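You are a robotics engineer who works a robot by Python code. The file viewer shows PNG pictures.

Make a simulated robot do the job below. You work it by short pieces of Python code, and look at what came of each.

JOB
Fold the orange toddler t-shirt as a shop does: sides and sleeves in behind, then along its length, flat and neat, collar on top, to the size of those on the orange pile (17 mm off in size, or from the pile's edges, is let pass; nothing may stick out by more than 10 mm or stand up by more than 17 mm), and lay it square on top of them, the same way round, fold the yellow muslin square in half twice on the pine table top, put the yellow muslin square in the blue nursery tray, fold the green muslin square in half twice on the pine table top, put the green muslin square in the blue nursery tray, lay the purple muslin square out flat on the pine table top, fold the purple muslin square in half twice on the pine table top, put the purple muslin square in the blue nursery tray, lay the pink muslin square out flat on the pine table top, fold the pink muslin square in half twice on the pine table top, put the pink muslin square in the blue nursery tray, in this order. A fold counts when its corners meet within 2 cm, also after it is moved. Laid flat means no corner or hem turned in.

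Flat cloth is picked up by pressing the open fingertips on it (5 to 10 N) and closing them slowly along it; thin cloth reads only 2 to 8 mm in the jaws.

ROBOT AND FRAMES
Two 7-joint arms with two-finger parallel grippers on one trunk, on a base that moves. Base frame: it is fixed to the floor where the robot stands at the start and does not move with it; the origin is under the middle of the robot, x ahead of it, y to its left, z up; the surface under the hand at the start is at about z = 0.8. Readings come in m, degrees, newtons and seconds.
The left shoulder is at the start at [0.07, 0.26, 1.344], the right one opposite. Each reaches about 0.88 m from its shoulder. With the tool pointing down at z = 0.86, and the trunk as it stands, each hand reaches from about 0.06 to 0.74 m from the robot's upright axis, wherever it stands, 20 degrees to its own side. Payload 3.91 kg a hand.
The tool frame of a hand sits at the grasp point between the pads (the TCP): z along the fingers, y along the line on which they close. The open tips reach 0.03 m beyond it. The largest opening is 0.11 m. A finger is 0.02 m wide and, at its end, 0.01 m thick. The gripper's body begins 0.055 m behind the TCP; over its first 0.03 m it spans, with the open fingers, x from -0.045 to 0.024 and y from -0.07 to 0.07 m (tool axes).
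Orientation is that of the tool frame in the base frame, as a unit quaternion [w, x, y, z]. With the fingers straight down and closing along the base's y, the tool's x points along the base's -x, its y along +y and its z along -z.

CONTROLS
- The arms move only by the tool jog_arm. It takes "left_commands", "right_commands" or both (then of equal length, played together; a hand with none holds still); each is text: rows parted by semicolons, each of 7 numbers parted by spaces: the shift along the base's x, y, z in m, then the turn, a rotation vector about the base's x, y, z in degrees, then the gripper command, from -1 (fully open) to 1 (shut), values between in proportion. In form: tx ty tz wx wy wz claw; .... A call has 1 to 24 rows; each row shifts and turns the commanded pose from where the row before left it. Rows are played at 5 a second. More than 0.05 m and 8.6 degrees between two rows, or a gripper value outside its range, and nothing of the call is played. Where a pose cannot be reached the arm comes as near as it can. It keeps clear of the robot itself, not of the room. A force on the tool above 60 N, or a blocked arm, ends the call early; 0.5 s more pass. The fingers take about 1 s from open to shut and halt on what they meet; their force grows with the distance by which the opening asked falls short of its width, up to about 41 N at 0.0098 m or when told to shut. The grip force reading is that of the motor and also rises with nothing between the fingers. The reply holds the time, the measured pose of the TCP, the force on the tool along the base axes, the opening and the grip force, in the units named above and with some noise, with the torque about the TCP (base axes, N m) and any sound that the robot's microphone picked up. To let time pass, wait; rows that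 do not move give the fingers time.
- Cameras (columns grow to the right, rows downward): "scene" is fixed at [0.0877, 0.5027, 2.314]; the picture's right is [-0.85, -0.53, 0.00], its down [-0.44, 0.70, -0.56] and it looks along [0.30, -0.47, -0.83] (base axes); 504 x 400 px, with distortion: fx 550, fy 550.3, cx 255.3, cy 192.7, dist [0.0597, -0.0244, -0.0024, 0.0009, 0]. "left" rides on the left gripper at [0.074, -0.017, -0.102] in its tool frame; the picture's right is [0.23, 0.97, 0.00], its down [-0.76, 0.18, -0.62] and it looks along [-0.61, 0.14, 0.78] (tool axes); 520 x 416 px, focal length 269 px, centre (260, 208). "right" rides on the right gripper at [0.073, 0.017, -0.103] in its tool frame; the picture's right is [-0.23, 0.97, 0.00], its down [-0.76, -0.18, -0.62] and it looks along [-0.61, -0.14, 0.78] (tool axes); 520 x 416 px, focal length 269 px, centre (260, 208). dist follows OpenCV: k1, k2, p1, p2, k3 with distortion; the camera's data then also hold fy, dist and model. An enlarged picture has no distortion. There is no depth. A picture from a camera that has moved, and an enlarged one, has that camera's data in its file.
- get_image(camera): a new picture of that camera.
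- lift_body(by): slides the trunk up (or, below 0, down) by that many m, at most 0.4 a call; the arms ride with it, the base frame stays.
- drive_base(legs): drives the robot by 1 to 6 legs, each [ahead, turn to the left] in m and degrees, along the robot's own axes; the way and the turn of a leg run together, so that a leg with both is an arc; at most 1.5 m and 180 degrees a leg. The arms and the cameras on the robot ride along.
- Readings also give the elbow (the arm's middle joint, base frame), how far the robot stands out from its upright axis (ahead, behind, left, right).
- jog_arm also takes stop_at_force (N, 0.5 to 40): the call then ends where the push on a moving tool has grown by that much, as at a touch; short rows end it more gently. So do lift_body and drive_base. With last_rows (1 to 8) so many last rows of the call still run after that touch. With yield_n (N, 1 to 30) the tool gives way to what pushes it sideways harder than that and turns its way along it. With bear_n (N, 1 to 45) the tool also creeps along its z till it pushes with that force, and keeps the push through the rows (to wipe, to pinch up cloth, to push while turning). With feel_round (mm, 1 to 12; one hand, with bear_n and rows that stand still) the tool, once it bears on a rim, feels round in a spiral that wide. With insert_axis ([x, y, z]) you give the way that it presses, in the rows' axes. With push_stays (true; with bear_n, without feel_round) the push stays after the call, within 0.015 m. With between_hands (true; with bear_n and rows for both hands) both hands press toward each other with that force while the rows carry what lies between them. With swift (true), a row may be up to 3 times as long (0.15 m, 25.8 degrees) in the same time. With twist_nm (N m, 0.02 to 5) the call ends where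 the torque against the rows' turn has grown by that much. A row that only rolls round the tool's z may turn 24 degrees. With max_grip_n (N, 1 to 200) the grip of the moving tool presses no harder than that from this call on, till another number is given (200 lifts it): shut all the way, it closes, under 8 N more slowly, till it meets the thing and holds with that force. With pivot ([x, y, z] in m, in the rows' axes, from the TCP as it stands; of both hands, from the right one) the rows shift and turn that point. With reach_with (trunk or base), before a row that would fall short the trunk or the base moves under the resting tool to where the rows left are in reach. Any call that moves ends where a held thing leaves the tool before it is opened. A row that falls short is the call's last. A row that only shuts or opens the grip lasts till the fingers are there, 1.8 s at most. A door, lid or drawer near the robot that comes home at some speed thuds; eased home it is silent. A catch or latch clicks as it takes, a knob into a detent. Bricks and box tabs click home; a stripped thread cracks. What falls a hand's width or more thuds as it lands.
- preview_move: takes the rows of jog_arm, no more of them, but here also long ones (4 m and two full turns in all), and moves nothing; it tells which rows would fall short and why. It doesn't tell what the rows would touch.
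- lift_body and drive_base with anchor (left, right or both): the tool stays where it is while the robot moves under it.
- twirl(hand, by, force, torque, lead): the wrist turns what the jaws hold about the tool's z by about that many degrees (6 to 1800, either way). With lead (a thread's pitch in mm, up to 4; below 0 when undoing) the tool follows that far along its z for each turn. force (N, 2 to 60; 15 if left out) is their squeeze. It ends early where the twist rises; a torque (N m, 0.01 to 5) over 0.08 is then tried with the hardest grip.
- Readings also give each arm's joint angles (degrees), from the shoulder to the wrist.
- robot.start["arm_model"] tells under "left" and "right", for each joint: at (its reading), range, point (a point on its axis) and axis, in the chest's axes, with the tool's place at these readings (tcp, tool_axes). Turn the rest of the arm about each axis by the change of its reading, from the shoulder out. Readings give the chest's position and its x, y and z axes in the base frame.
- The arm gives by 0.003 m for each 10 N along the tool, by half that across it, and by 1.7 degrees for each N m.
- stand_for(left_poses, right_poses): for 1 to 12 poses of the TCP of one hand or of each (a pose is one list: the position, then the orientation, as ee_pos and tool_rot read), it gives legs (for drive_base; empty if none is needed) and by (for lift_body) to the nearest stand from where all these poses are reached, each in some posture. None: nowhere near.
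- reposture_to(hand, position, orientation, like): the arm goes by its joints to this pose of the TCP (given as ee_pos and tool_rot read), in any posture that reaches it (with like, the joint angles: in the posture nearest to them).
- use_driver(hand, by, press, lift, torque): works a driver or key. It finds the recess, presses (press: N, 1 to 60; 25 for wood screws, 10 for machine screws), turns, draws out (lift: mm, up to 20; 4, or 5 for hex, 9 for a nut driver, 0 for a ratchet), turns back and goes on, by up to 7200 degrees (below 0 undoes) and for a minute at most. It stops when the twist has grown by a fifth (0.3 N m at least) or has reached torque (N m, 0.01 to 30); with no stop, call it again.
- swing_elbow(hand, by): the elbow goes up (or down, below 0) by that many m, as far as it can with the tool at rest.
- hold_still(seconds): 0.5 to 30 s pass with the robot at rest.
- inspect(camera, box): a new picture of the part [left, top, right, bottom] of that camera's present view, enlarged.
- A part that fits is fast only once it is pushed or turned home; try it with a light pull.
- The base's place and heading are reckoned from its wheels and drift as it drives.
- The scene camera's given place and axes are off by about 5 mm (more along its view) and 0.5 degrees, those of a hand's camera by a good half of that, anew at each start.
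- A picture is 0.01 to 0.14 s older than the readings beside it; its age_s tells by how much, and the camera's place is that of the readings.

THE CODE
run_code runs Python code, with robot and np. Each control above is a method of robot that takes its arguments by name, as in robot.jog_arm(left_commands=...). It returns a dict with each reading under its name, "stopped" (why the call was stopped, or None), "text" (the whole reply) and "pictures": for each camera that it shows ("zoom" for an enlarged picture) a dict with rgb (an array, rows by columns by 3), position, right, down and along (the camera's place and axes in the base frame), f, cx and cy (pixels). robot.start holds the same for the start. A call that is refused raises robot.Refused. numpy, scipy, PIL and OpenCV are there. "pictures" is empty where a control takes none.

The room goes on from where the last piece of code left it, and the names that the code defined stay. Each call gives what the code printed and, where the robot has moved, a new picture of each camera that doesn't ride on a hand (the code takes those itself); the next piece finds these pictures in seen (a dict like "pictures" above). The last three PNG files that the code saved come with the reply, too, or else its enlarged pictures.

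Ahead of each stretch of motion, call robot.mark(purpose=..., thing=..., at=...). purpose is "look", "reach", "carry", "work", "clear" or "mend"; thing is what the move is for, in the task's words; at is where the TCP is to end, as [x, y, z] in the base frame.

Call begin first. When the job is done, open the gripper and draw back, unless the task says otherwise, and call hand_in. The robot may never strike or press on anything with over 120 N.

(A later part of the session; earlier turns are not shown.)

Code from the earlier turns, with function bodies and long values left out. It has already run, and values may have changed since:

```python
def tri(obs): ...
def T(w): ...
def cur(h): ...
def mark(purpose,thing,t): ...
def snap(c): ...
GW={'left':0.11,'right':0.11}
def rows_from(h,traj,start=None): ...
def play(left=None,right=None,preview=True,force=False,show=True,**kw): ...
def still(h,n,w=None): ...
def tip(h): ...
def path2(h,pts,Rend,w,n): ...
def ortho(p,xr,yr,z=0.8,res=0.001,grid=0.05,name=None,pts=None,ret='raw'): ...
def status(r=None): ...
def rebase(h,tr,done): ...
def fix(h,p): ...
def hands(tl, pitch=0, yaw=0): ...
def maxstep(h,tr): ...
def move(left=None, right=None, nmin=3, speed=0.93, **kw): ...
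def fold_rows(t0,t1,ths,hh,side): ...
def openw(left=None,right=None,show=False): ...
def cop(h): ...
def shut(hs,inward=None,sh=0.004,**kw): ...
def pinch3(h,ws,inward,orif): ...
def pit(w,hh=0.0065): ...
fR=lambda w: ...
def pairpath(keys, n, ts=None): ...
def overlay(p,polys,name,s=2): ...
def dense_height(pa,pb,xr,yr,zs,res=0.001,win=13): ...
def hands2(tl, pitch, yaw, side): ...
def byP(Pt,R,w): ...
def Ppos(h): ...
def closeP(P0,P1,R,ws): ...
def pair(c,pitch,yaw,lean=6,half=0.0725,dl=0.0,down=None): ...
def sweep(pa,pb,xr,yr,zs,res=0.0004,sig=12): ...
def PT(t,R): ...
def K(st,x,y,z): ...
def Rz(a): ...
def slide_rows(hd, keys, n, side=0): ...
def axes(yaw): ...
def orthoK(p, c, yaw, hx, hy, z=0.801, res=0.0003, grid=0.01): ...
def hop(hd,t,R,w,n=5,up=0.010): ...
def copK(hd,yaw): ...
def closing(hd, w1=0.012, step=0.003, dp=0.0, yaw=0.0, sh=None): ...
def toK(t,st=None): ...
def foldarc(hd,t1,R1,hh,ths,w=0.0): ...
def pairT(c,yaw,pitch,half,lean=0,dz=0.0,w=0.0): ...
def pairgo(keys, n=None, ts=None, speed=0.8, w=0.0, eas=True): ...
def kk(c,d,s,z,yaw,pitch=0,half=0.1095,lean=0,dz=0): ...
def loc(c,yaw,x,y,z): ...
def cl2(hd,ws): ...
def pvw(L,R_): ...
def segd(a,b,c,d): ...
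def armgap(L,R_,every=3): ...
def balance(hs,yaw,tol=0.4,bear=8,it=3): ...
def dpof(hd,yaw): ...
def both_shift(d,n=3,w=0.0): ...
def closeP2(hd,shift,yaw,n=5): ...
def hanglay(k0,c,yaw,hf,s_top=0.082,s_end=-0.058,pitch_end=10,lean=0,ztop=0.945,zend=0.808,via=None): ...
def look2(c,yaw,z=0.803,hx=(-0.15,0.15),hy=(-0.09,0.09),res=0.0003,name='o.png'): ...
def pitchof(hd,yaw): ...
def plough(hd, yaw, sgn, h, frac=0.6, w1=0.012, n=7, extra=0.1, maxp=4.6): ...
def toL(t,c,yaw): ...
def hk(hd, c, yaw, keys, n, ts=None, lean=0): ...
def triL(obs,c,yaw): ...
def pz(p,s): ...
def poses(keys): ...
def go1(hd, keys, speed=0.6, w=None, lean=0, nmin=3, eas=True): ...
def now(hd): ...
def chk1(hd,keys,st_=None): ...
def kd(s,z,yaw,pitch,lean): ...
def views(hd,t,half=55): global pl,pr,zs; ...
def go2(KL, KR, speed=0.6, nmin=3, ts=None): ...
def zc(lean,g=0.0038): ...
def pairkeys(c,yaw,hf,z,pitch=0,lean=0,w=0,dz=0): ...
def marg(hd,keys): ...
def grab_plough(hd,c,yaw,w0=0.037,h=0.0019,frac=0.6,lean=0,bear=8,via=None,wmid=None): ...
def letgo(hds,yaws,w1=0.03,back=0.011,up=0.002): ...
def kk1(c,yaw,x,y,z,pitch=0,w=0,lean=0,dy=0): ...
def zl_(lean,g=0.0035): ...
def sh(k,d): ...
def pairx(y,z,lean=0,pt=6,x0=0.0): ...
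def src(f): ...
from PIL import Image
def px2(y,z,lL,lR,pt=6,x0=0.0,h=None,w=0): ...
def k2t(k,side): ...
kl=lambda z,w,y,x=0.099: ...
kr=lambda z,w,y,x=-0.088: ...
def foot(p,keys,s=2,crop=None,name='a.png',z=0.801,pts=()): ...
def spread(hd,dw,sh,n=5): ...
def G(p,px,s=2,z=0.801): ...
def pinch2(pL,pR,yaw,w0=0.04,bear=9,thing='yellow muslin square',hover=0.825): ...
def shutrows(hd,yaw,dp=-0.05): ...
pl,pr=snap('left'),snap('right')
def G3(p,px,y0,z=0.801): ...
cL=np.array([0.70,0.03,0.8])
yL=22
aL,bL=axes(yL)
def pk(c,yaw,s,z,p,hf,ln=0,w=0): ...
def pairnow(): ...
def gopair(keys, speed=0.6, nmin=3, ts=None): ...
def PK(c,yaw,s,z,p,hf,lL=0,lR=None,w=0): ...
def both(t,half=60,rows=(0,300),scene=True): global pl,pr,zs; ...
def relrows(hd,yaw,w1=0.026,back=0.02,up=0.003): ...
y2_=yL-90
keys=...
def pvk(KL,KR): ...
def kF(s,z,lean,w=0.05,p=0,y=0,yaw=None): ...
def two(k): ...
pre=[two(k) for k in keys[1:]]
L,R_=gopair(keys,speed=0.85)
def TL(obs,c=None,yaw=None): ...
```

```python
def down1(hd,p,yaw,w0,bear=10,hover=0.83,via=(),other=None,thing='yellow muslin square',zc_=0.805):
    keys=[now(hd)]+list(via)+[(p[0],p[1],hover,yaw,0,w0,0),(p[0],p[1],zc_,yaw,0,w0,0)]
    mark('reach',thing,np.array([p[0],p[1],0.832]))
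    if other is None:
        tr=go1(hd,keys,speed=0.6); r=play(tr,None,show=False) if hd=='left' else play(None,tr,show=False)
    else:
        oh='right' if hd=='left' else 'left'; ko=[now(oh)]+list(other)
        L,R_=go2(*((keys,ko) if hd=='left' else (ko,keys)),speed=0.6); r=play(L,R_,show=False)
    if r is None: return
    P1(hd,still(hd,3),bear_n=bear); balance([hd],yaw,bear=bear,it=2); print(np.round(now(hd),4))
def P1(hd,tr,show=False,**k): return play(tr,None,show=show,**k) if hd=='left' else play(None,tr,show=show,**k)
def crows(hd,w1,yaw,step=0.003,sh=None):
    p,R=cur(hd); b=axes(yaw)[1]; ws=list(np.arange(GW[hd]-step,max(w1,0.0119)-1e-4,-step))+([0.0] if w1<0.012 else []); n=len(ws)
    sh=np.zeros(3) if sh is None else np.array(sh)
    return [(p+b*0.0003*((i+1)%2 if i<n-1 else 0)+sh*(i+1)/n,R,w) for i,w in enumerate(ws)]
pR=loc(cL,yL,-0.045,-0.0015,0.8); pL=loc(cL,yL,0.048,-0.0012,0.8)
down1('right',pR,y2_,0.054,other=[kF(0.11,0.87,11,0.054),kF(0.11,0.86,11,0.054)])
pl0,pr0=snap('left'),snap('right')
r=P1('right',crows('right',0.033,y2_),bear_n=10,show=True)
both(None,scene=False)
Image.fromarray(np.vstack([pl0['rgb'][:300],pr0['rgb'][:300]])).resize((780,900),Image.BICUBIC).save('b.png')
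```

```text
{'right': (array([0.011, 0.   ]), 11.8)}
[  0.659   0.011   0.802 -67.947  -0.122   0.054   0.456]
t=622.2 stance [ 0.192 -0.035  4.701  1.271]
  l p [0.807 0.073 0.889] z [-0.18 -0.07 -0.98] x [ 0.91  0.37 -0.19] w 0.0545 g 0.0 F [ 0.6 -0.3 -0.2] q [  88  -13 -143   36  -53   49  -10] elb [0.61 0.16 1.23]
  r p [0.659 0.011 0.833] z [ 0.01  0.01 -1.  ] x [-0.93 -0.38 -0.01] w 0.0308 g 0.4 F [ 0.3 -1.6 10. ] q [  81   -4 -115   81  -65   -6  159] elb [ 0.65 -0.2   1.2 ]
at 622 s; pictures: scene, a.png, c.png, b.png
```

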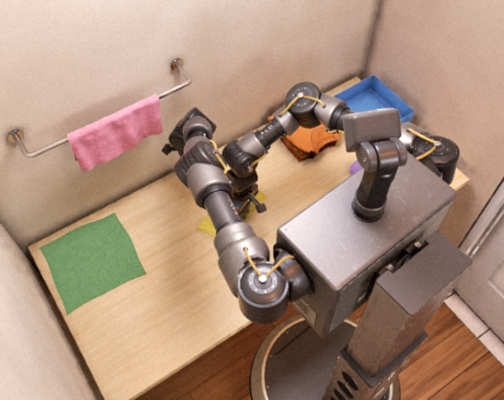

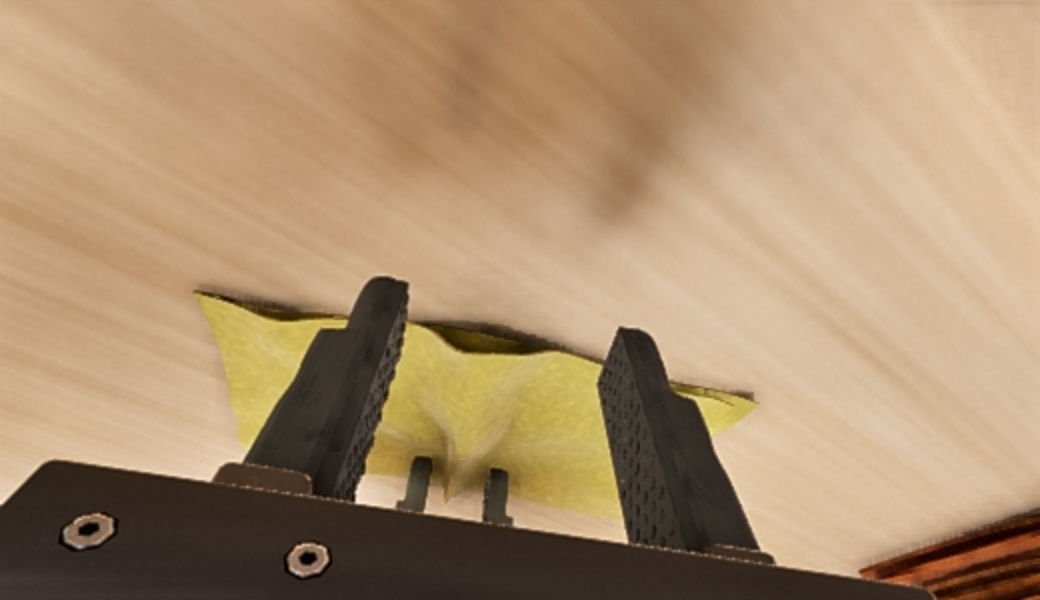

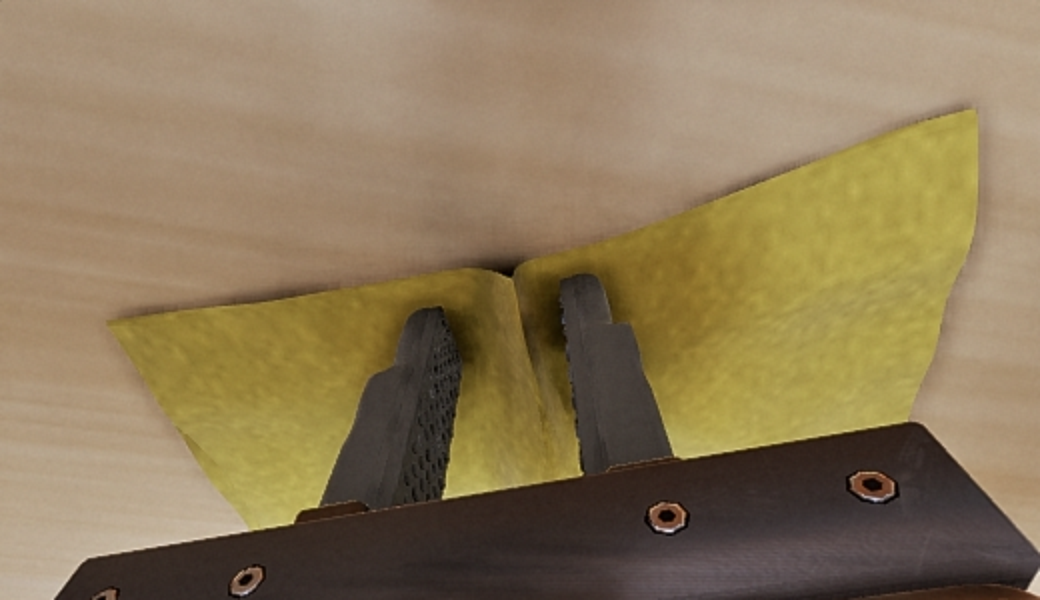

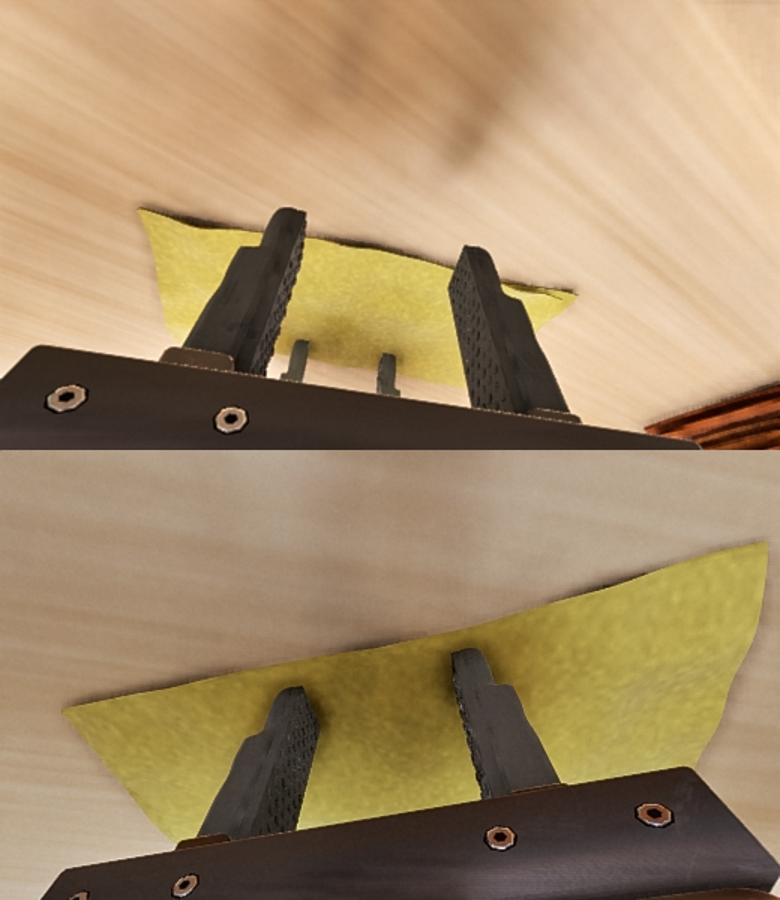

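```python
r=P1('right',crows('right',0.0,y2_),bear_n=10,show=True)
both(None,scene=False)
```

```text
t=625.7 stance [ 0.192 -0.035  4.708  1.271]
  l p [0.807 0.073 0.889] z [-0.18 -0.07 -0.98] x [ 0.91  0.37 -0.19] w 0.0545 g 0.2 F [ 0.7 -0.3 -0.2] q [  88  -13 -143   36  -53   49  -10] elb [0.61 0.16 1.23]
  r p [0.66  0.012 0.834] z [ 0.01  0.   -1.  ] x [-0.93 -0.37 -0.01] w 0.0087 g 36.4 F [ 1.7 -1.  12.9] q [  81   -5 -114   81  -65   -5  159] elb [ 0.65 -0.2   1.2 ]
at 626 s; pictures: scene, a.png, c.png
```

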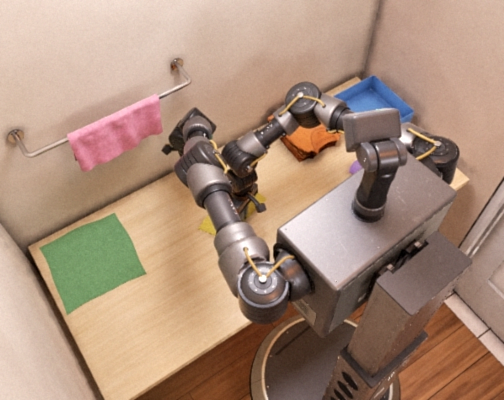

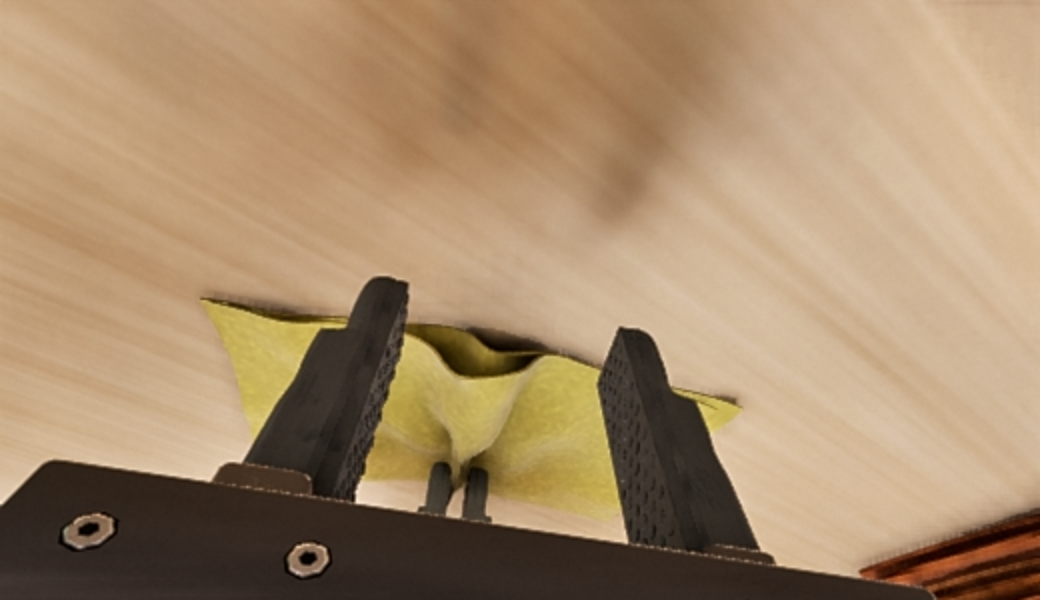

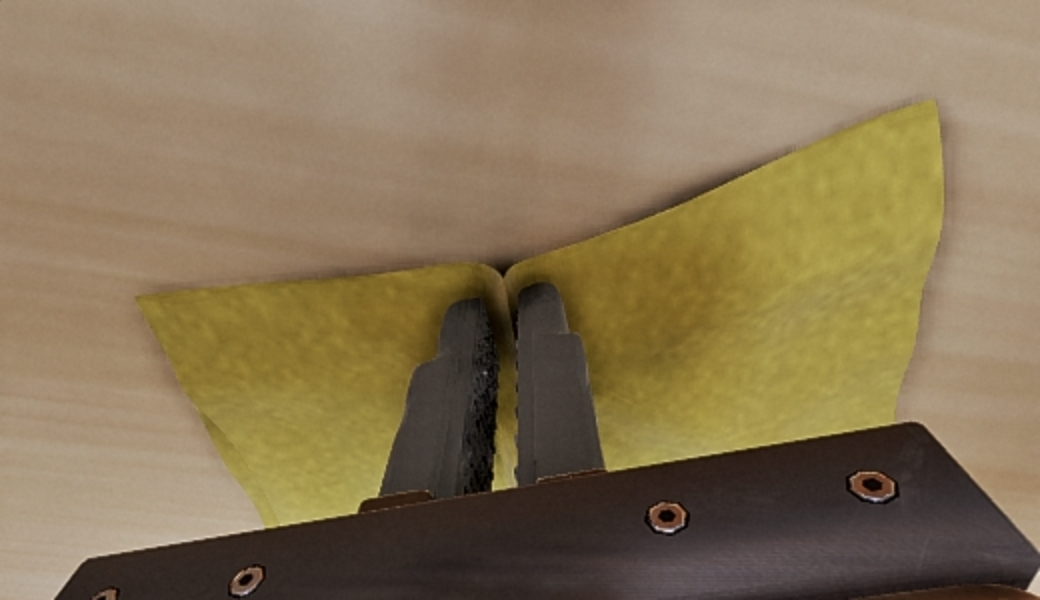

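```python
for n,p,px,z in (('oL',pl,(200,298),0.802),('oRb',pl,(743,407),0.803),('oRt',pl,(718,408),0.803),('archL',pl,(410,330),0.804),('archR',pl,(552,354),0.804),('barchL',pl,(465,330),0.802),('top',pl,(475,377),0.825),('btop',pl,(505,351),0.81),('sL',pr,(935,99),0.802),('sR',pr,(135,297),0.802)):
    print(n,toL(G(p,px,2,z),cL,yL)*1000)
Image.fromarray(pl['rgb'][130:260,90:390]).resize((1500,650),Image.BICUBIC).save('a.png')
```

```text
oL [ 48.4 116.7 802. ]
oRb [  47.9 -119.4  803. ]
oRt [  44.2 -108.9  803. ]
archL [ 55.3  33.5 804. ]
archR [ 57.6 -25.8 804. ]
barchL [ 59.4  11.7 802. ]
top [ 57.    4.8 825. ]
btop [ 59.6  -5.6 810. ]
sL [-75.1 100.1 802. ]
sR [-74.1 -99.3 802. ]
at 626 s; pictures: a.png
```

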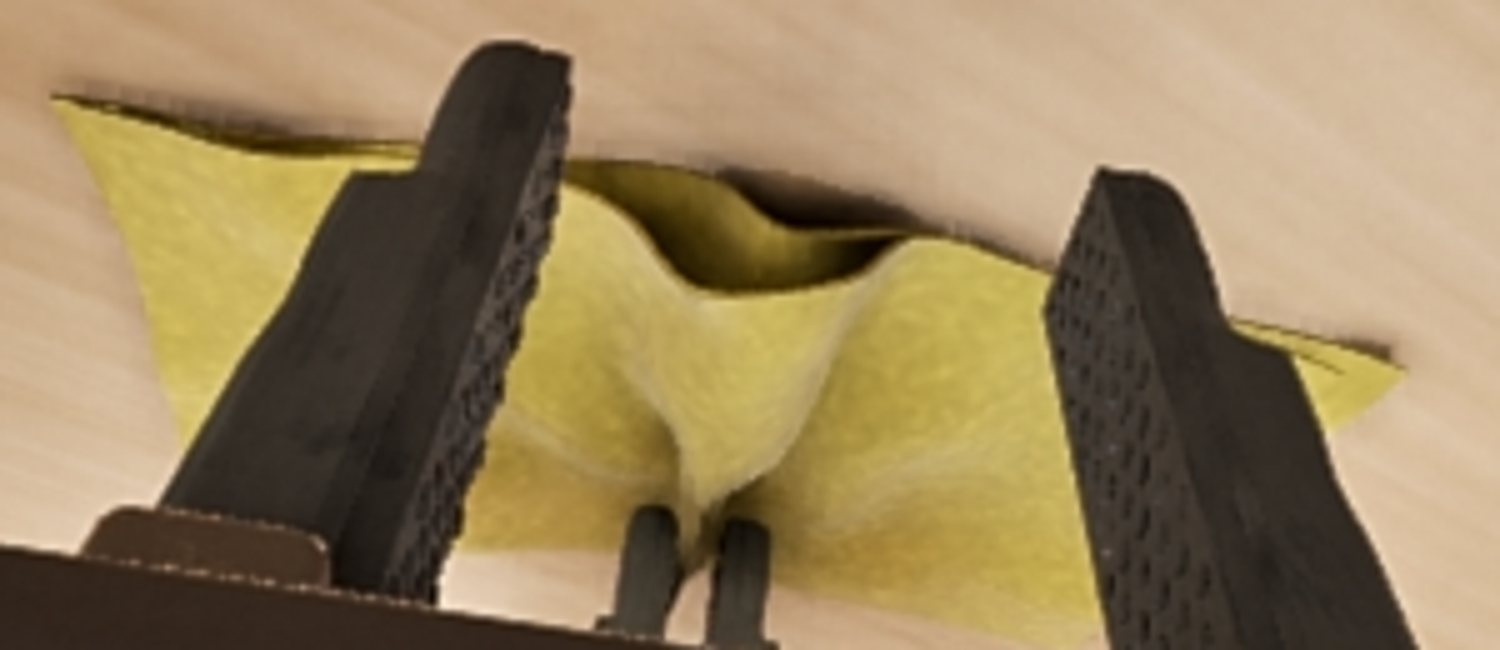

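```python
nr=now('right'); pL=loc(cL,yL,0.043,0.002,0.8)
oth=[(nr[0],nr[1],0.808,nr[3],0,0,17),(nr[0],nr[1],0.809,nr[3],0,0,22),(nr[0],nr[1],0.809,nr[3],0,0,22)]
via=[kF(0.075,0.858,6,0.062,y=0.002)]
keysL=[now('left')]+via+[(pL[0],pL[1],0.84,y2_,0,0.062,0),(pL[0],pL[1],0.805,y2_,0,0.062,0)]
L,R_=go2(keysL,[nr]+oth,speed=0.6); print(pvw(L,R_)); armgap(L,R_)
```

```text
every row is in reach
0 wrist 0.212 fore 0.184 [  87.  -13. -138.   34.  -59.   46.  -15.] [  75.   -2. -104.   82.  -73.  -16.  156.]
3 wrist 0.213 fore 0.209 [  86.   -3. -114.   55.  -69.   16.  -12.] [ 70.   3. -99.  94. -75. -38. 161.]
6 wrist 0.171 fore 0.171 [  81.   -1. -110.   65.  -68.    0.   -5.] [ 67.   4. -98.  97. -76. -45. 162.]
7 wrist 0.170 fore 0.168 [  79.   -1. -110.   63.  -68.   -1.   -7.] [ 67.   4. -98.  97. -76. -45. 162.]
at 626 s; pictures: scene
```

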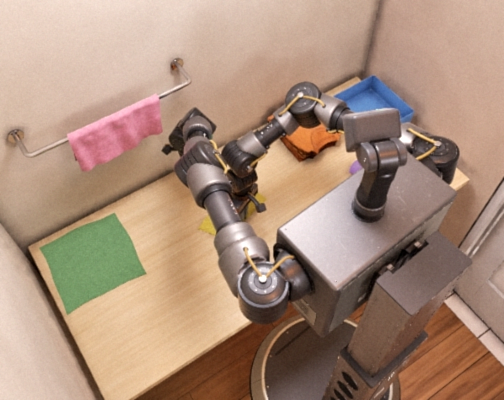

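```python
oth=[(nr[0],nr[1],0.809,nr[3],0,0,16),(nr[0],nr[1],0.810,nr[3],0,0,25),(nr[0],nr[1],0.810,nr[3],0,0,26)]
down1('left',pL,y2_,0.062,hover=0.84,via=via,other=oth)
pl0=snap('left')
r=P1('left',crows('left',0.035,y2_),bear_n=10,show=True)
both(None,scene=False)
Image.fromarray(pl0['rgb'][:300]).resize((1040,600),Image.BICUBIC).save('b.png')
```

```text
{'left': (array([-0.007, -0.014]), 10.7)}
[  0.739   0.048   0.802 -68.062  -0.006   0.062  -0.344]
t=633.1 stance [ 0.191 -0.035  4.708  1.27 ]
  l p [0.739 0.048 0.832] z [ 0.  0. -1.] x [0.93 0.37 0.  ] w 0.0331 g 1.2 F [ 1.7  0.3 10.1] q [  85   -4 -124   66  -57    8    1] elb [0.62 0.21 1.22]
  r p [0.646 0.006 0.836] z [ 0.4   0.16 -0.9 ] x [-0.83 -0.34 -0.43] w 0.0032 g 40.6 F [ 0.9 -0.4  9.9] q [  74    2 -110  101  -67  -45  168] elb [ 0.64 -0.24  1.16]
at 633 s; pictures: scene, a.png, c.png, b.png
```

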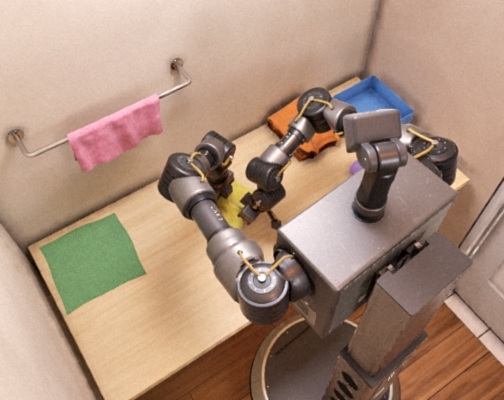

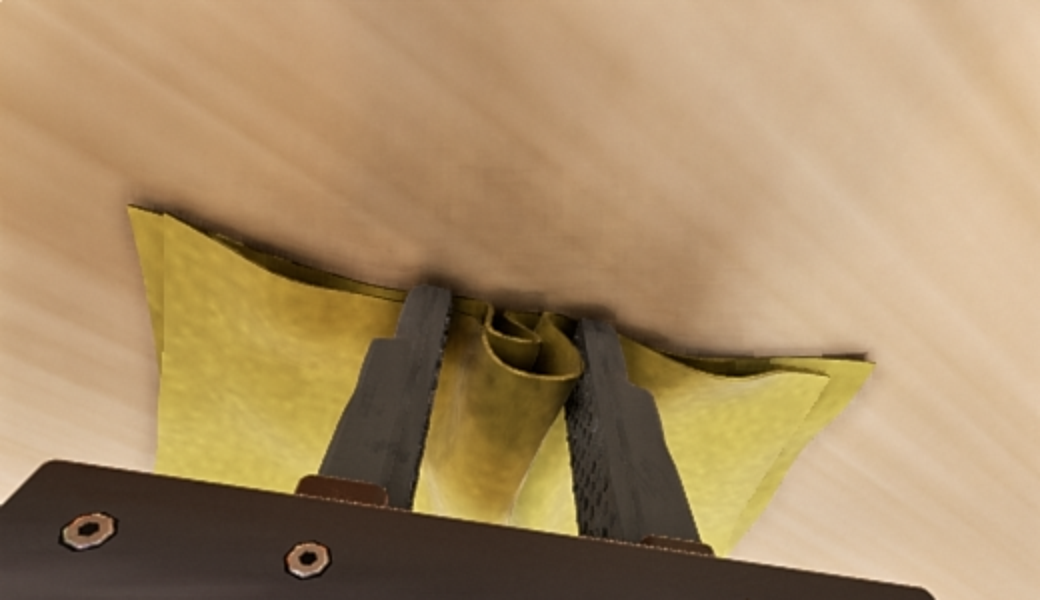

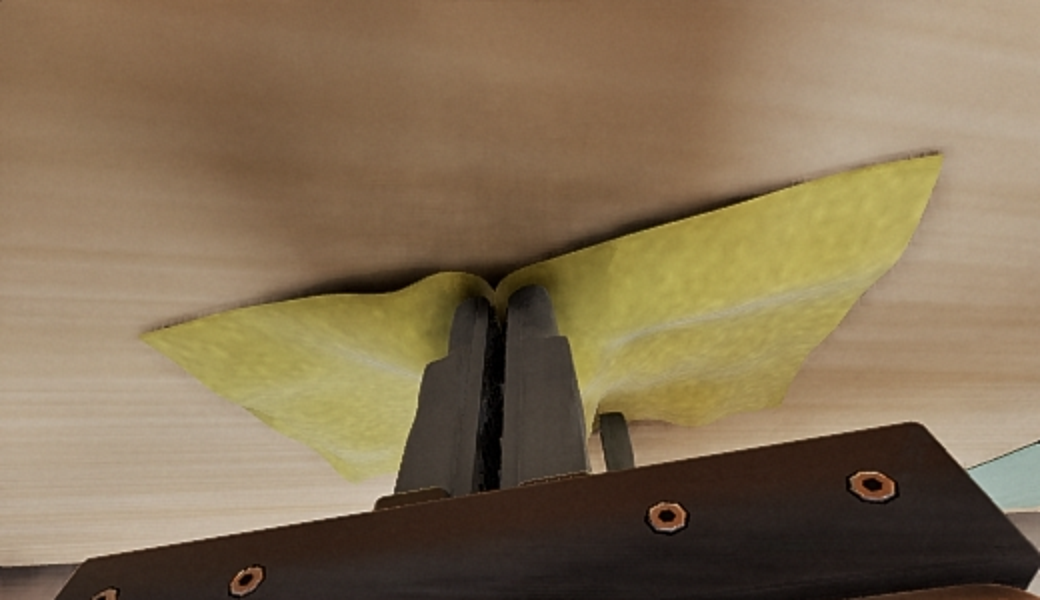

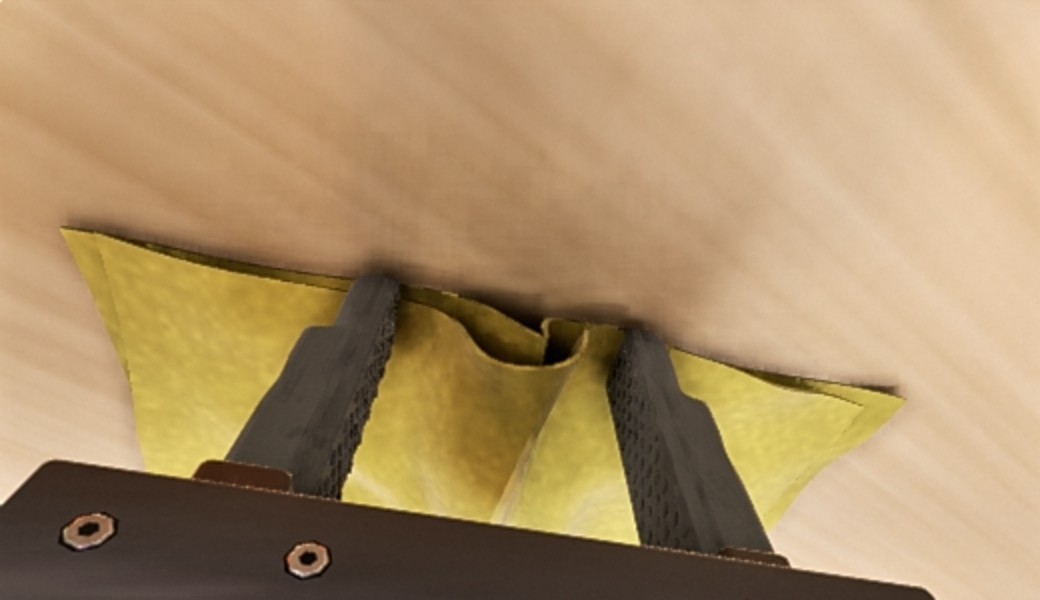

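```python
for n,p,px,z in (('oLb',pl,(128,205),0.802),('oLt',pl,(163,212),0.803),('oRb',pl,(876,363),0.803),('oRt',pl,(828,377),0.803)):
    print(n,toL(G(p,px,2,z),cL,yL)*1000)
def orows(hd,w1,yaw,n,sh=None):
    p,R=cmdpose(hd); b=axes(yaw)[1]; w0=max(GW[hd],0.003); sh=np.zeros(3) if sh is None else np.array(sh)
    return [(p+b*0.0003*((i+1)%2 if i<n-1 else 0)+sh*(i+1)/n,R,w0+(w1-w0)*(i+1)/n) for i in range(n)]
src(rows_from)
```

```text
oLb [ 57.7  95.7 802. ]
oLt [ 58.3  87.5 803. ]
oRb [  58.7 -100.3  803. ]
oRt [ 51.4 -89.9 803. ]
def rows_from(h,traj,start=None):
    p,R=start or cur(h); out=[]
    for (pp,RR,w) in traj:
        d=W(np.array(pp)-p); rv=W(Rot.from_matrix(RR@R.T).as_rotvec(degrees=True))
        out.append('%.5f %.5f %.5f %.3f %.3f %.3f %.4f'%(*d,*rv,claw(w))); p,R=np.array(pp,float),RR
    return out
at 633 s; pictures: none, as the robot has not moved
```

```python
def orows(hd,w1,yaw,n,sh=None):
    p,R=cur(hd); b=axes(yaw)[1]; w0=max(GW[hd],0.009); sh=np.zeros(3) if sh is None else np.array(sh)
    return [(p+b*0.0003*((i+1)%2 if i<n-1 else 0)+sh*(i+1)/n,R,w0+(w1-w0)*(i+1)/n) for i in range(n)]
mark('mend','yellow muslin square',cur('left')[0])
r=play(orows('left',0.074,y2_,10),orows('right',0.046,y2_,10))
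both(None,scene=False)
```

```text
t=636.4 stance [ 0.191 -0.035  4.713  1.27 ]
  l p [0.74  0.047 0.832] z [ 0.    0.01 -1.  ] x [0.93 0.37 0.  ] w 0.0743 g 0.0 F [-0.7  0.1 10.9] q [  85   -4 -124   66  -58    8    1] elb [0.62 0.21 1.22]
  r p [0.646 0.007 0.834] z [ 0.41  0.17 -0.9 ] x [-0.83 -0.34 -0.44] w 0.0460 g 0.0 F [0.1 1.2 4.1] q [  74    2 -110  101  -66  -46  168] elb [ 0.64 -0.24  1.15]
at 636 s; pictures: scene, a.png, c.png
```

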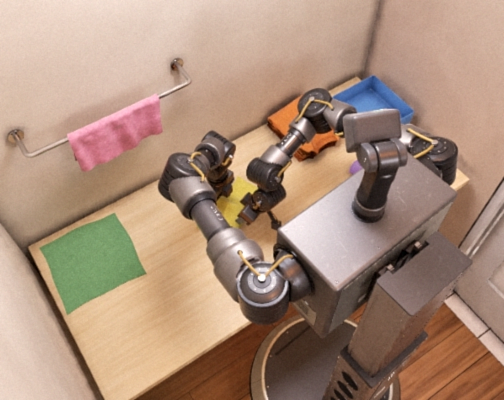

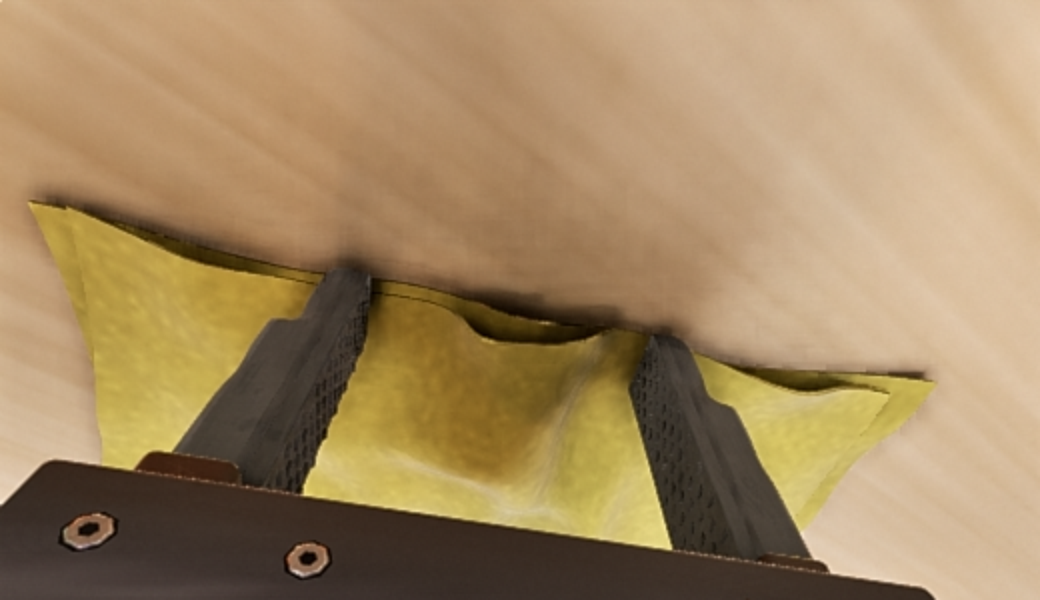

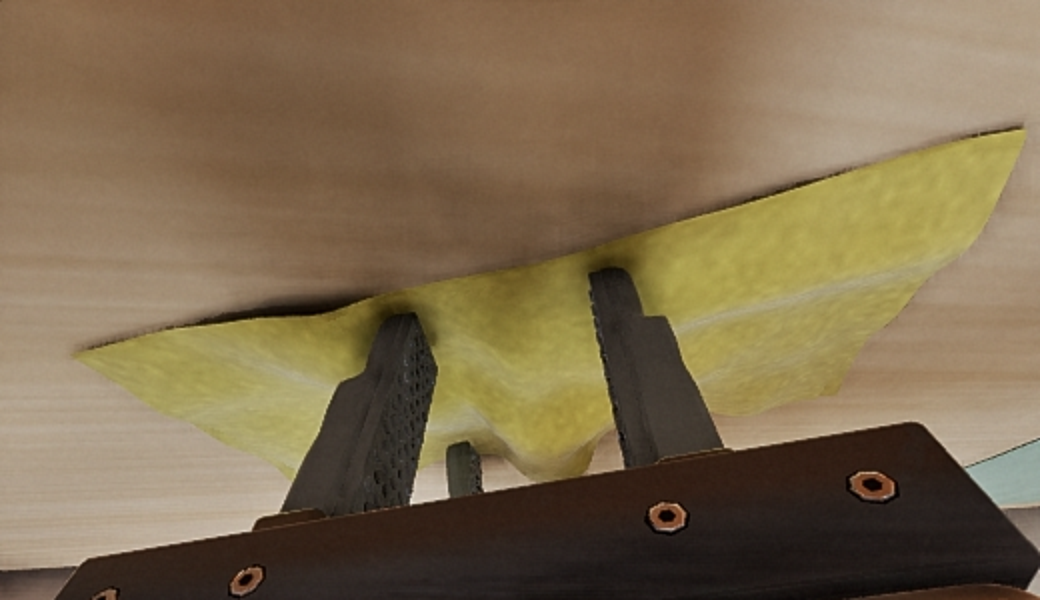

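```python
r=P1('left',orows('left',0.090,y2_,5),bear_n=8,show=True)
both(None,scene=False)
```

```text
t=637.6 stance [ 0.192 -0.035  4.706  1.27 ]
  l p [0.74  0.048 0.832] z [ 0.01  0.   -1.  ] x [0.93 0.37 0.01] w 0.0895 g 0.1 F [ 1.2 -0.1  8. ] q [  85   -4 -123   66  -57    7    1] elb [0.62 0.21 1.22]
  r p [0.647 0.007 0.834] z [ 0.41  0.17 -0.9 ] x [-0.83 -0.34 -0.44] w 0.0460 g 0.1 F [-0.6  1.1  4.3] q [  74    2 -110  101  -66  -46  168] elb [ 0.64 -0.24  1.15]
at 638 s; pictures: scene, a.png, c.png
```

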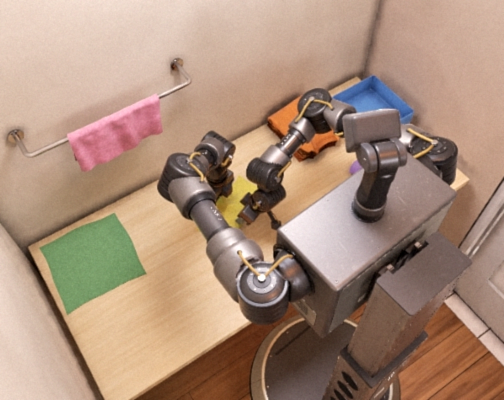

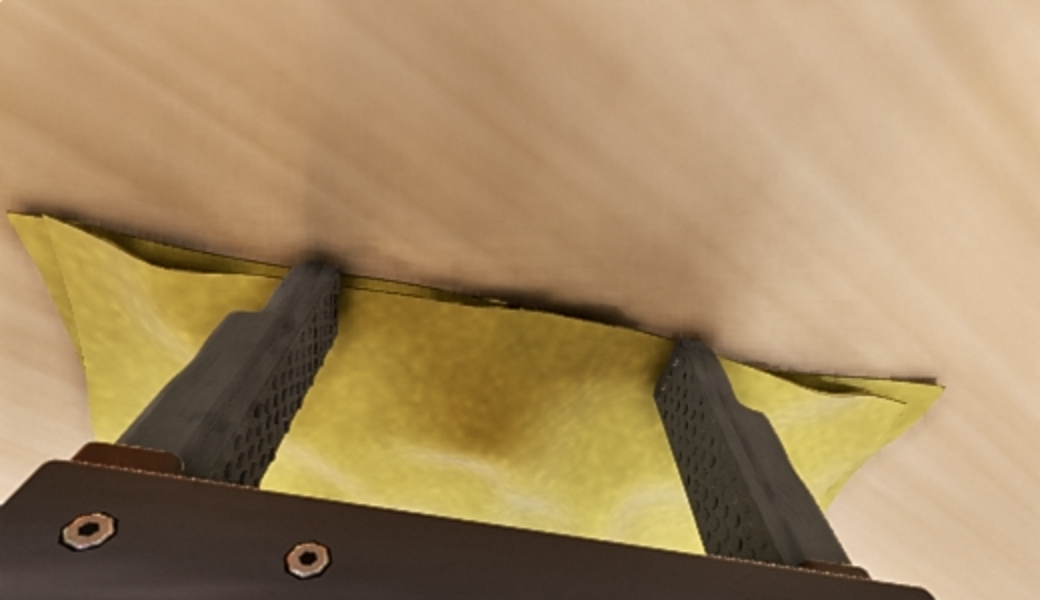

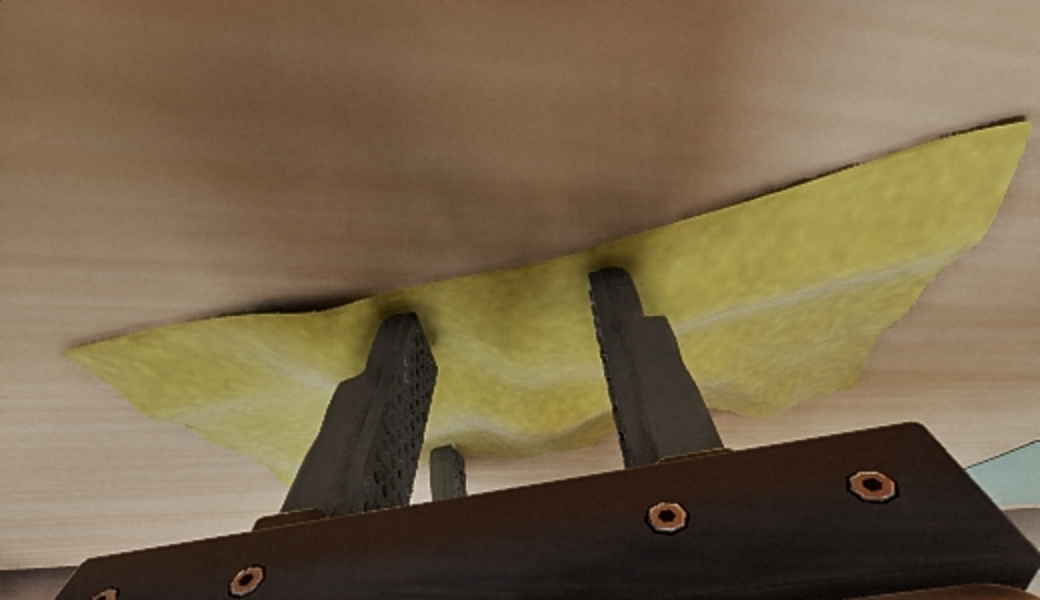

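```python
nl=now('left')
tr=go1('left',[nl,(nl[0],nl[1],0.812,y2_,0,0.09,0),(nl[0],nl[1],0.825,y2_,0,0.07,0),(nl[0],nl[1],0.828,y2_,0,0.052,0)],speed=0.4,nmin=5)
mark('reach','yellow muslin square',tr[-1][0])
r=P1('left',tr,show=True)
both(None,scene=False)
```

```text
t=639.0 stance [ 0.193 -0.035  4.706  1.27 ]
  l p [0.74  0.048 0.855] z [-0. -0. -1.] x [ 0.93  0.37 -0.  ] w 0.0524 g 0.1 F [ 0.5 -0.2 -0.4] q [  87   -3 -122   69  -59    8    2] elb [0.62 0.22 1.24]
  r p [0.647 0.007 0.834] z [ 0.41  0.17 -0.9 ] x [-0.83 -0.34 -0.44] w 0.0460 g 0.1 F [-0.9  0.   5.9] q [  74    2 -110  101  -67  -46  168] elb [ 0.64 -0.24  1.15]
at 639 s; pictures: scene, a.png, c.png
```

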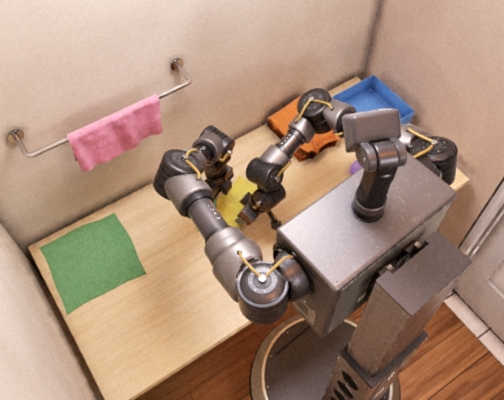

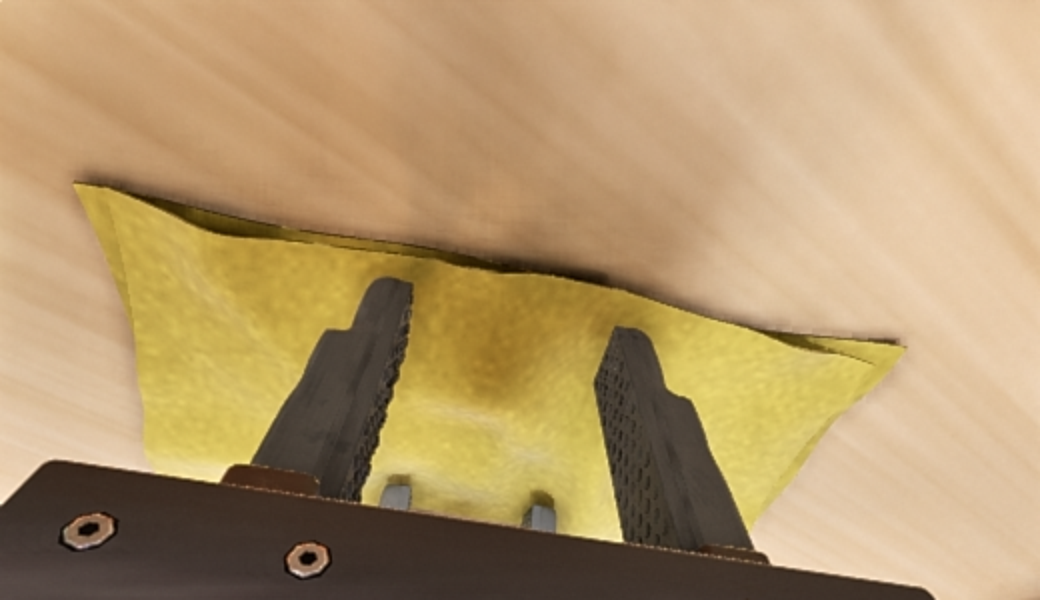

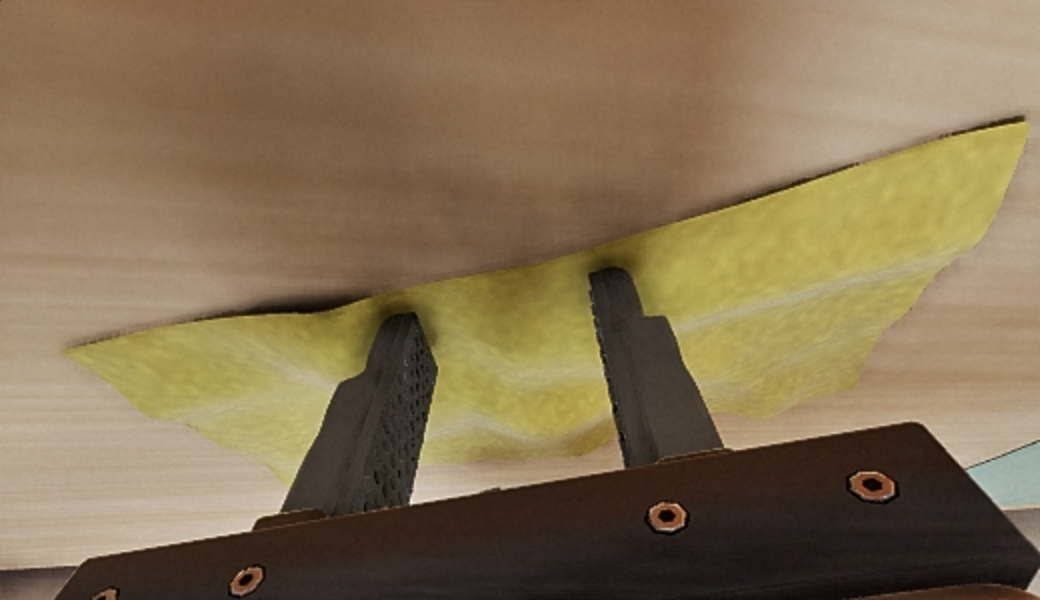

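```python
for n,p,px,z in (('oLb',pl,(74,182),0.802),('oLt',pl,(106,188),0.803),('oRb',pl,(908,346),0.803),('oRt',pl,(874,365),0.803),('eL',pl,(400,258),0.802),('eR',pl,(620,291),0.802),('sL',pr,(1030,122),0.803),('sR',pr,(64,353),0.802),('sm',pr,(500,271),0.802)):
    print(n,toL(G(p,px,2,z),cL,yL)*1000)
print(toL(tip('right'),cL,yL))
```

```text
oLb [ 50.7 123.  802. ]
oLt [ 51.4 114.4 803. ]
oRb [  57.1 -125.9  803. ]
oRt [  48.2 -119.8  803. ]
eL [ 49.2  36.6 802. ]
eR [ 53.8 -29.2 802. ]
sL [-70.9 114.1 803. ]
sR [ -66.7 -122.   802. ]
sm [-60.8  -0.2 802. ]
[-0.045 -0.002  0.807]
at 639 s; pictures: none, as the robot has not moved
```

```python
pL=loc(cL,yL,0.0385,-0.002,0.8)
down1('left',pL,y2_,0.049,hover=0.815)
r=play(still('left',2),still('right',2),bear_n=10,show=False); print(copK('right',y2_),T(r['right_ft_force']).round(1))
r=play(crows('left',0.028,y2_),crows('right',0.025,y2_),bear_n=10)
both(None,scene=False)
```

```text
{'left': (array([-0.009, -0.006]), 11.6)}
[  0.737   0.042   0.802 -68.177  -0.006   0.049  -0.344]
[ 0.012 -0.008] [-1.9 -0.6  9.8]
t=646.1 stance [ 0.192 -0.035  4.713  1.27 ]
  l p [0.737 0.042 0.832] z [ 0.    0.01 -1.  ] x [0.93 0.37 0.  ] w 0.0276 g 1.4 F [0.3 0.7 9.7] q [  84   -4 -123   66  -58    7    1] elb [0.62 0.21 1.22]
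  r p [0.648 0.007 0.834] z [ 0.41  0.17 -0.9 ] x [-0.83 -0.34 -0.44] w 0.0251 g 0.0 F [ 0.2  0.6 10.3] q [  73    2 -110  100  -66  -46  168] elb [ 0.64 -0.24  1.15]
at 646 s; pictures: scene, a.png, c.png
```

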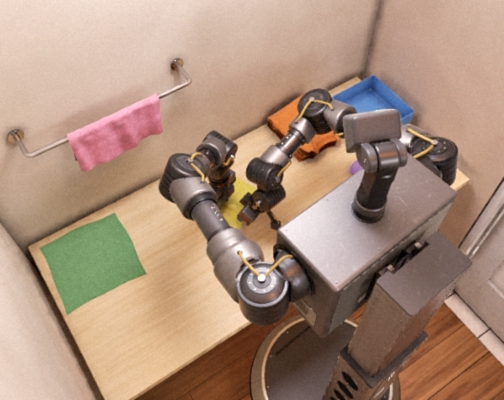

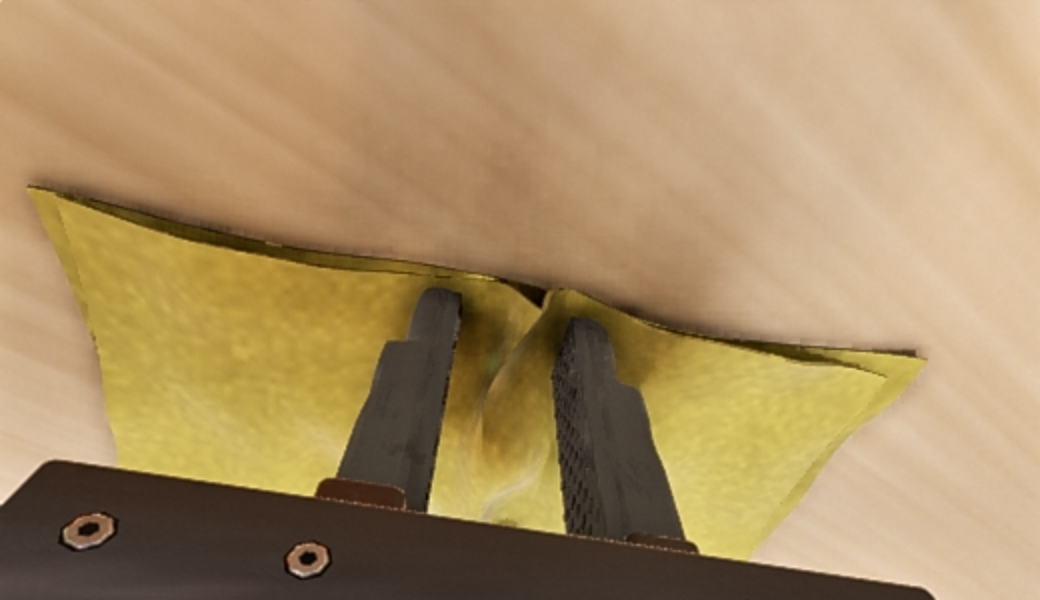

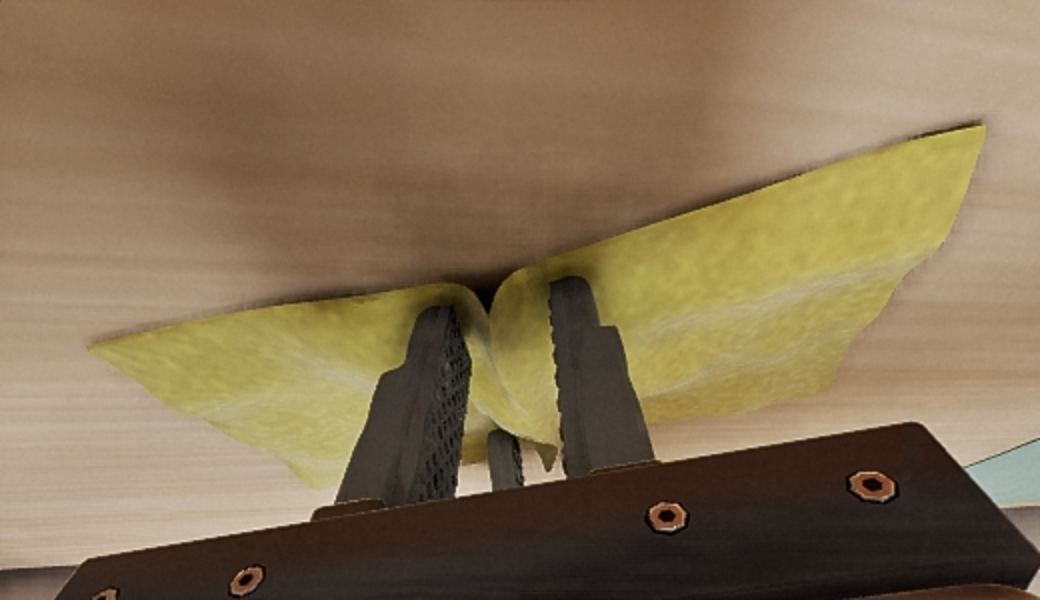

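```python
r=play(crows('left',0.0,y2_),crows('right',0.0,y2_),bear_n=10)
both(None,scene=False)
```

```text
t=649.7 stance [ 0.191 -0.035  4.701  1.27 ]
  l p [0.736 0.042 0.832] z [ 0.01 -0.   -1.  ] x [0.93 0.37 0.  ] w 0.0025 g 41.3 F [-0.8 -0.5 11.4] q [  84   -4 -122   67  -58    7    1] elb [0.62 0.21 1.22]
  r p [0.648 0.007 0.834] z [ 0.41  0.17 -0.9 ] x [-0.83 -0.34 -0.44] w 0.0036 g 40.9 F [ 0.4 -1.7  9.3] q [  73    2 -110  100  -67  -46  167] elb [ 0.64 -0.24  1.15]
at 650 s; pictures: scene, a.png, c.png
```

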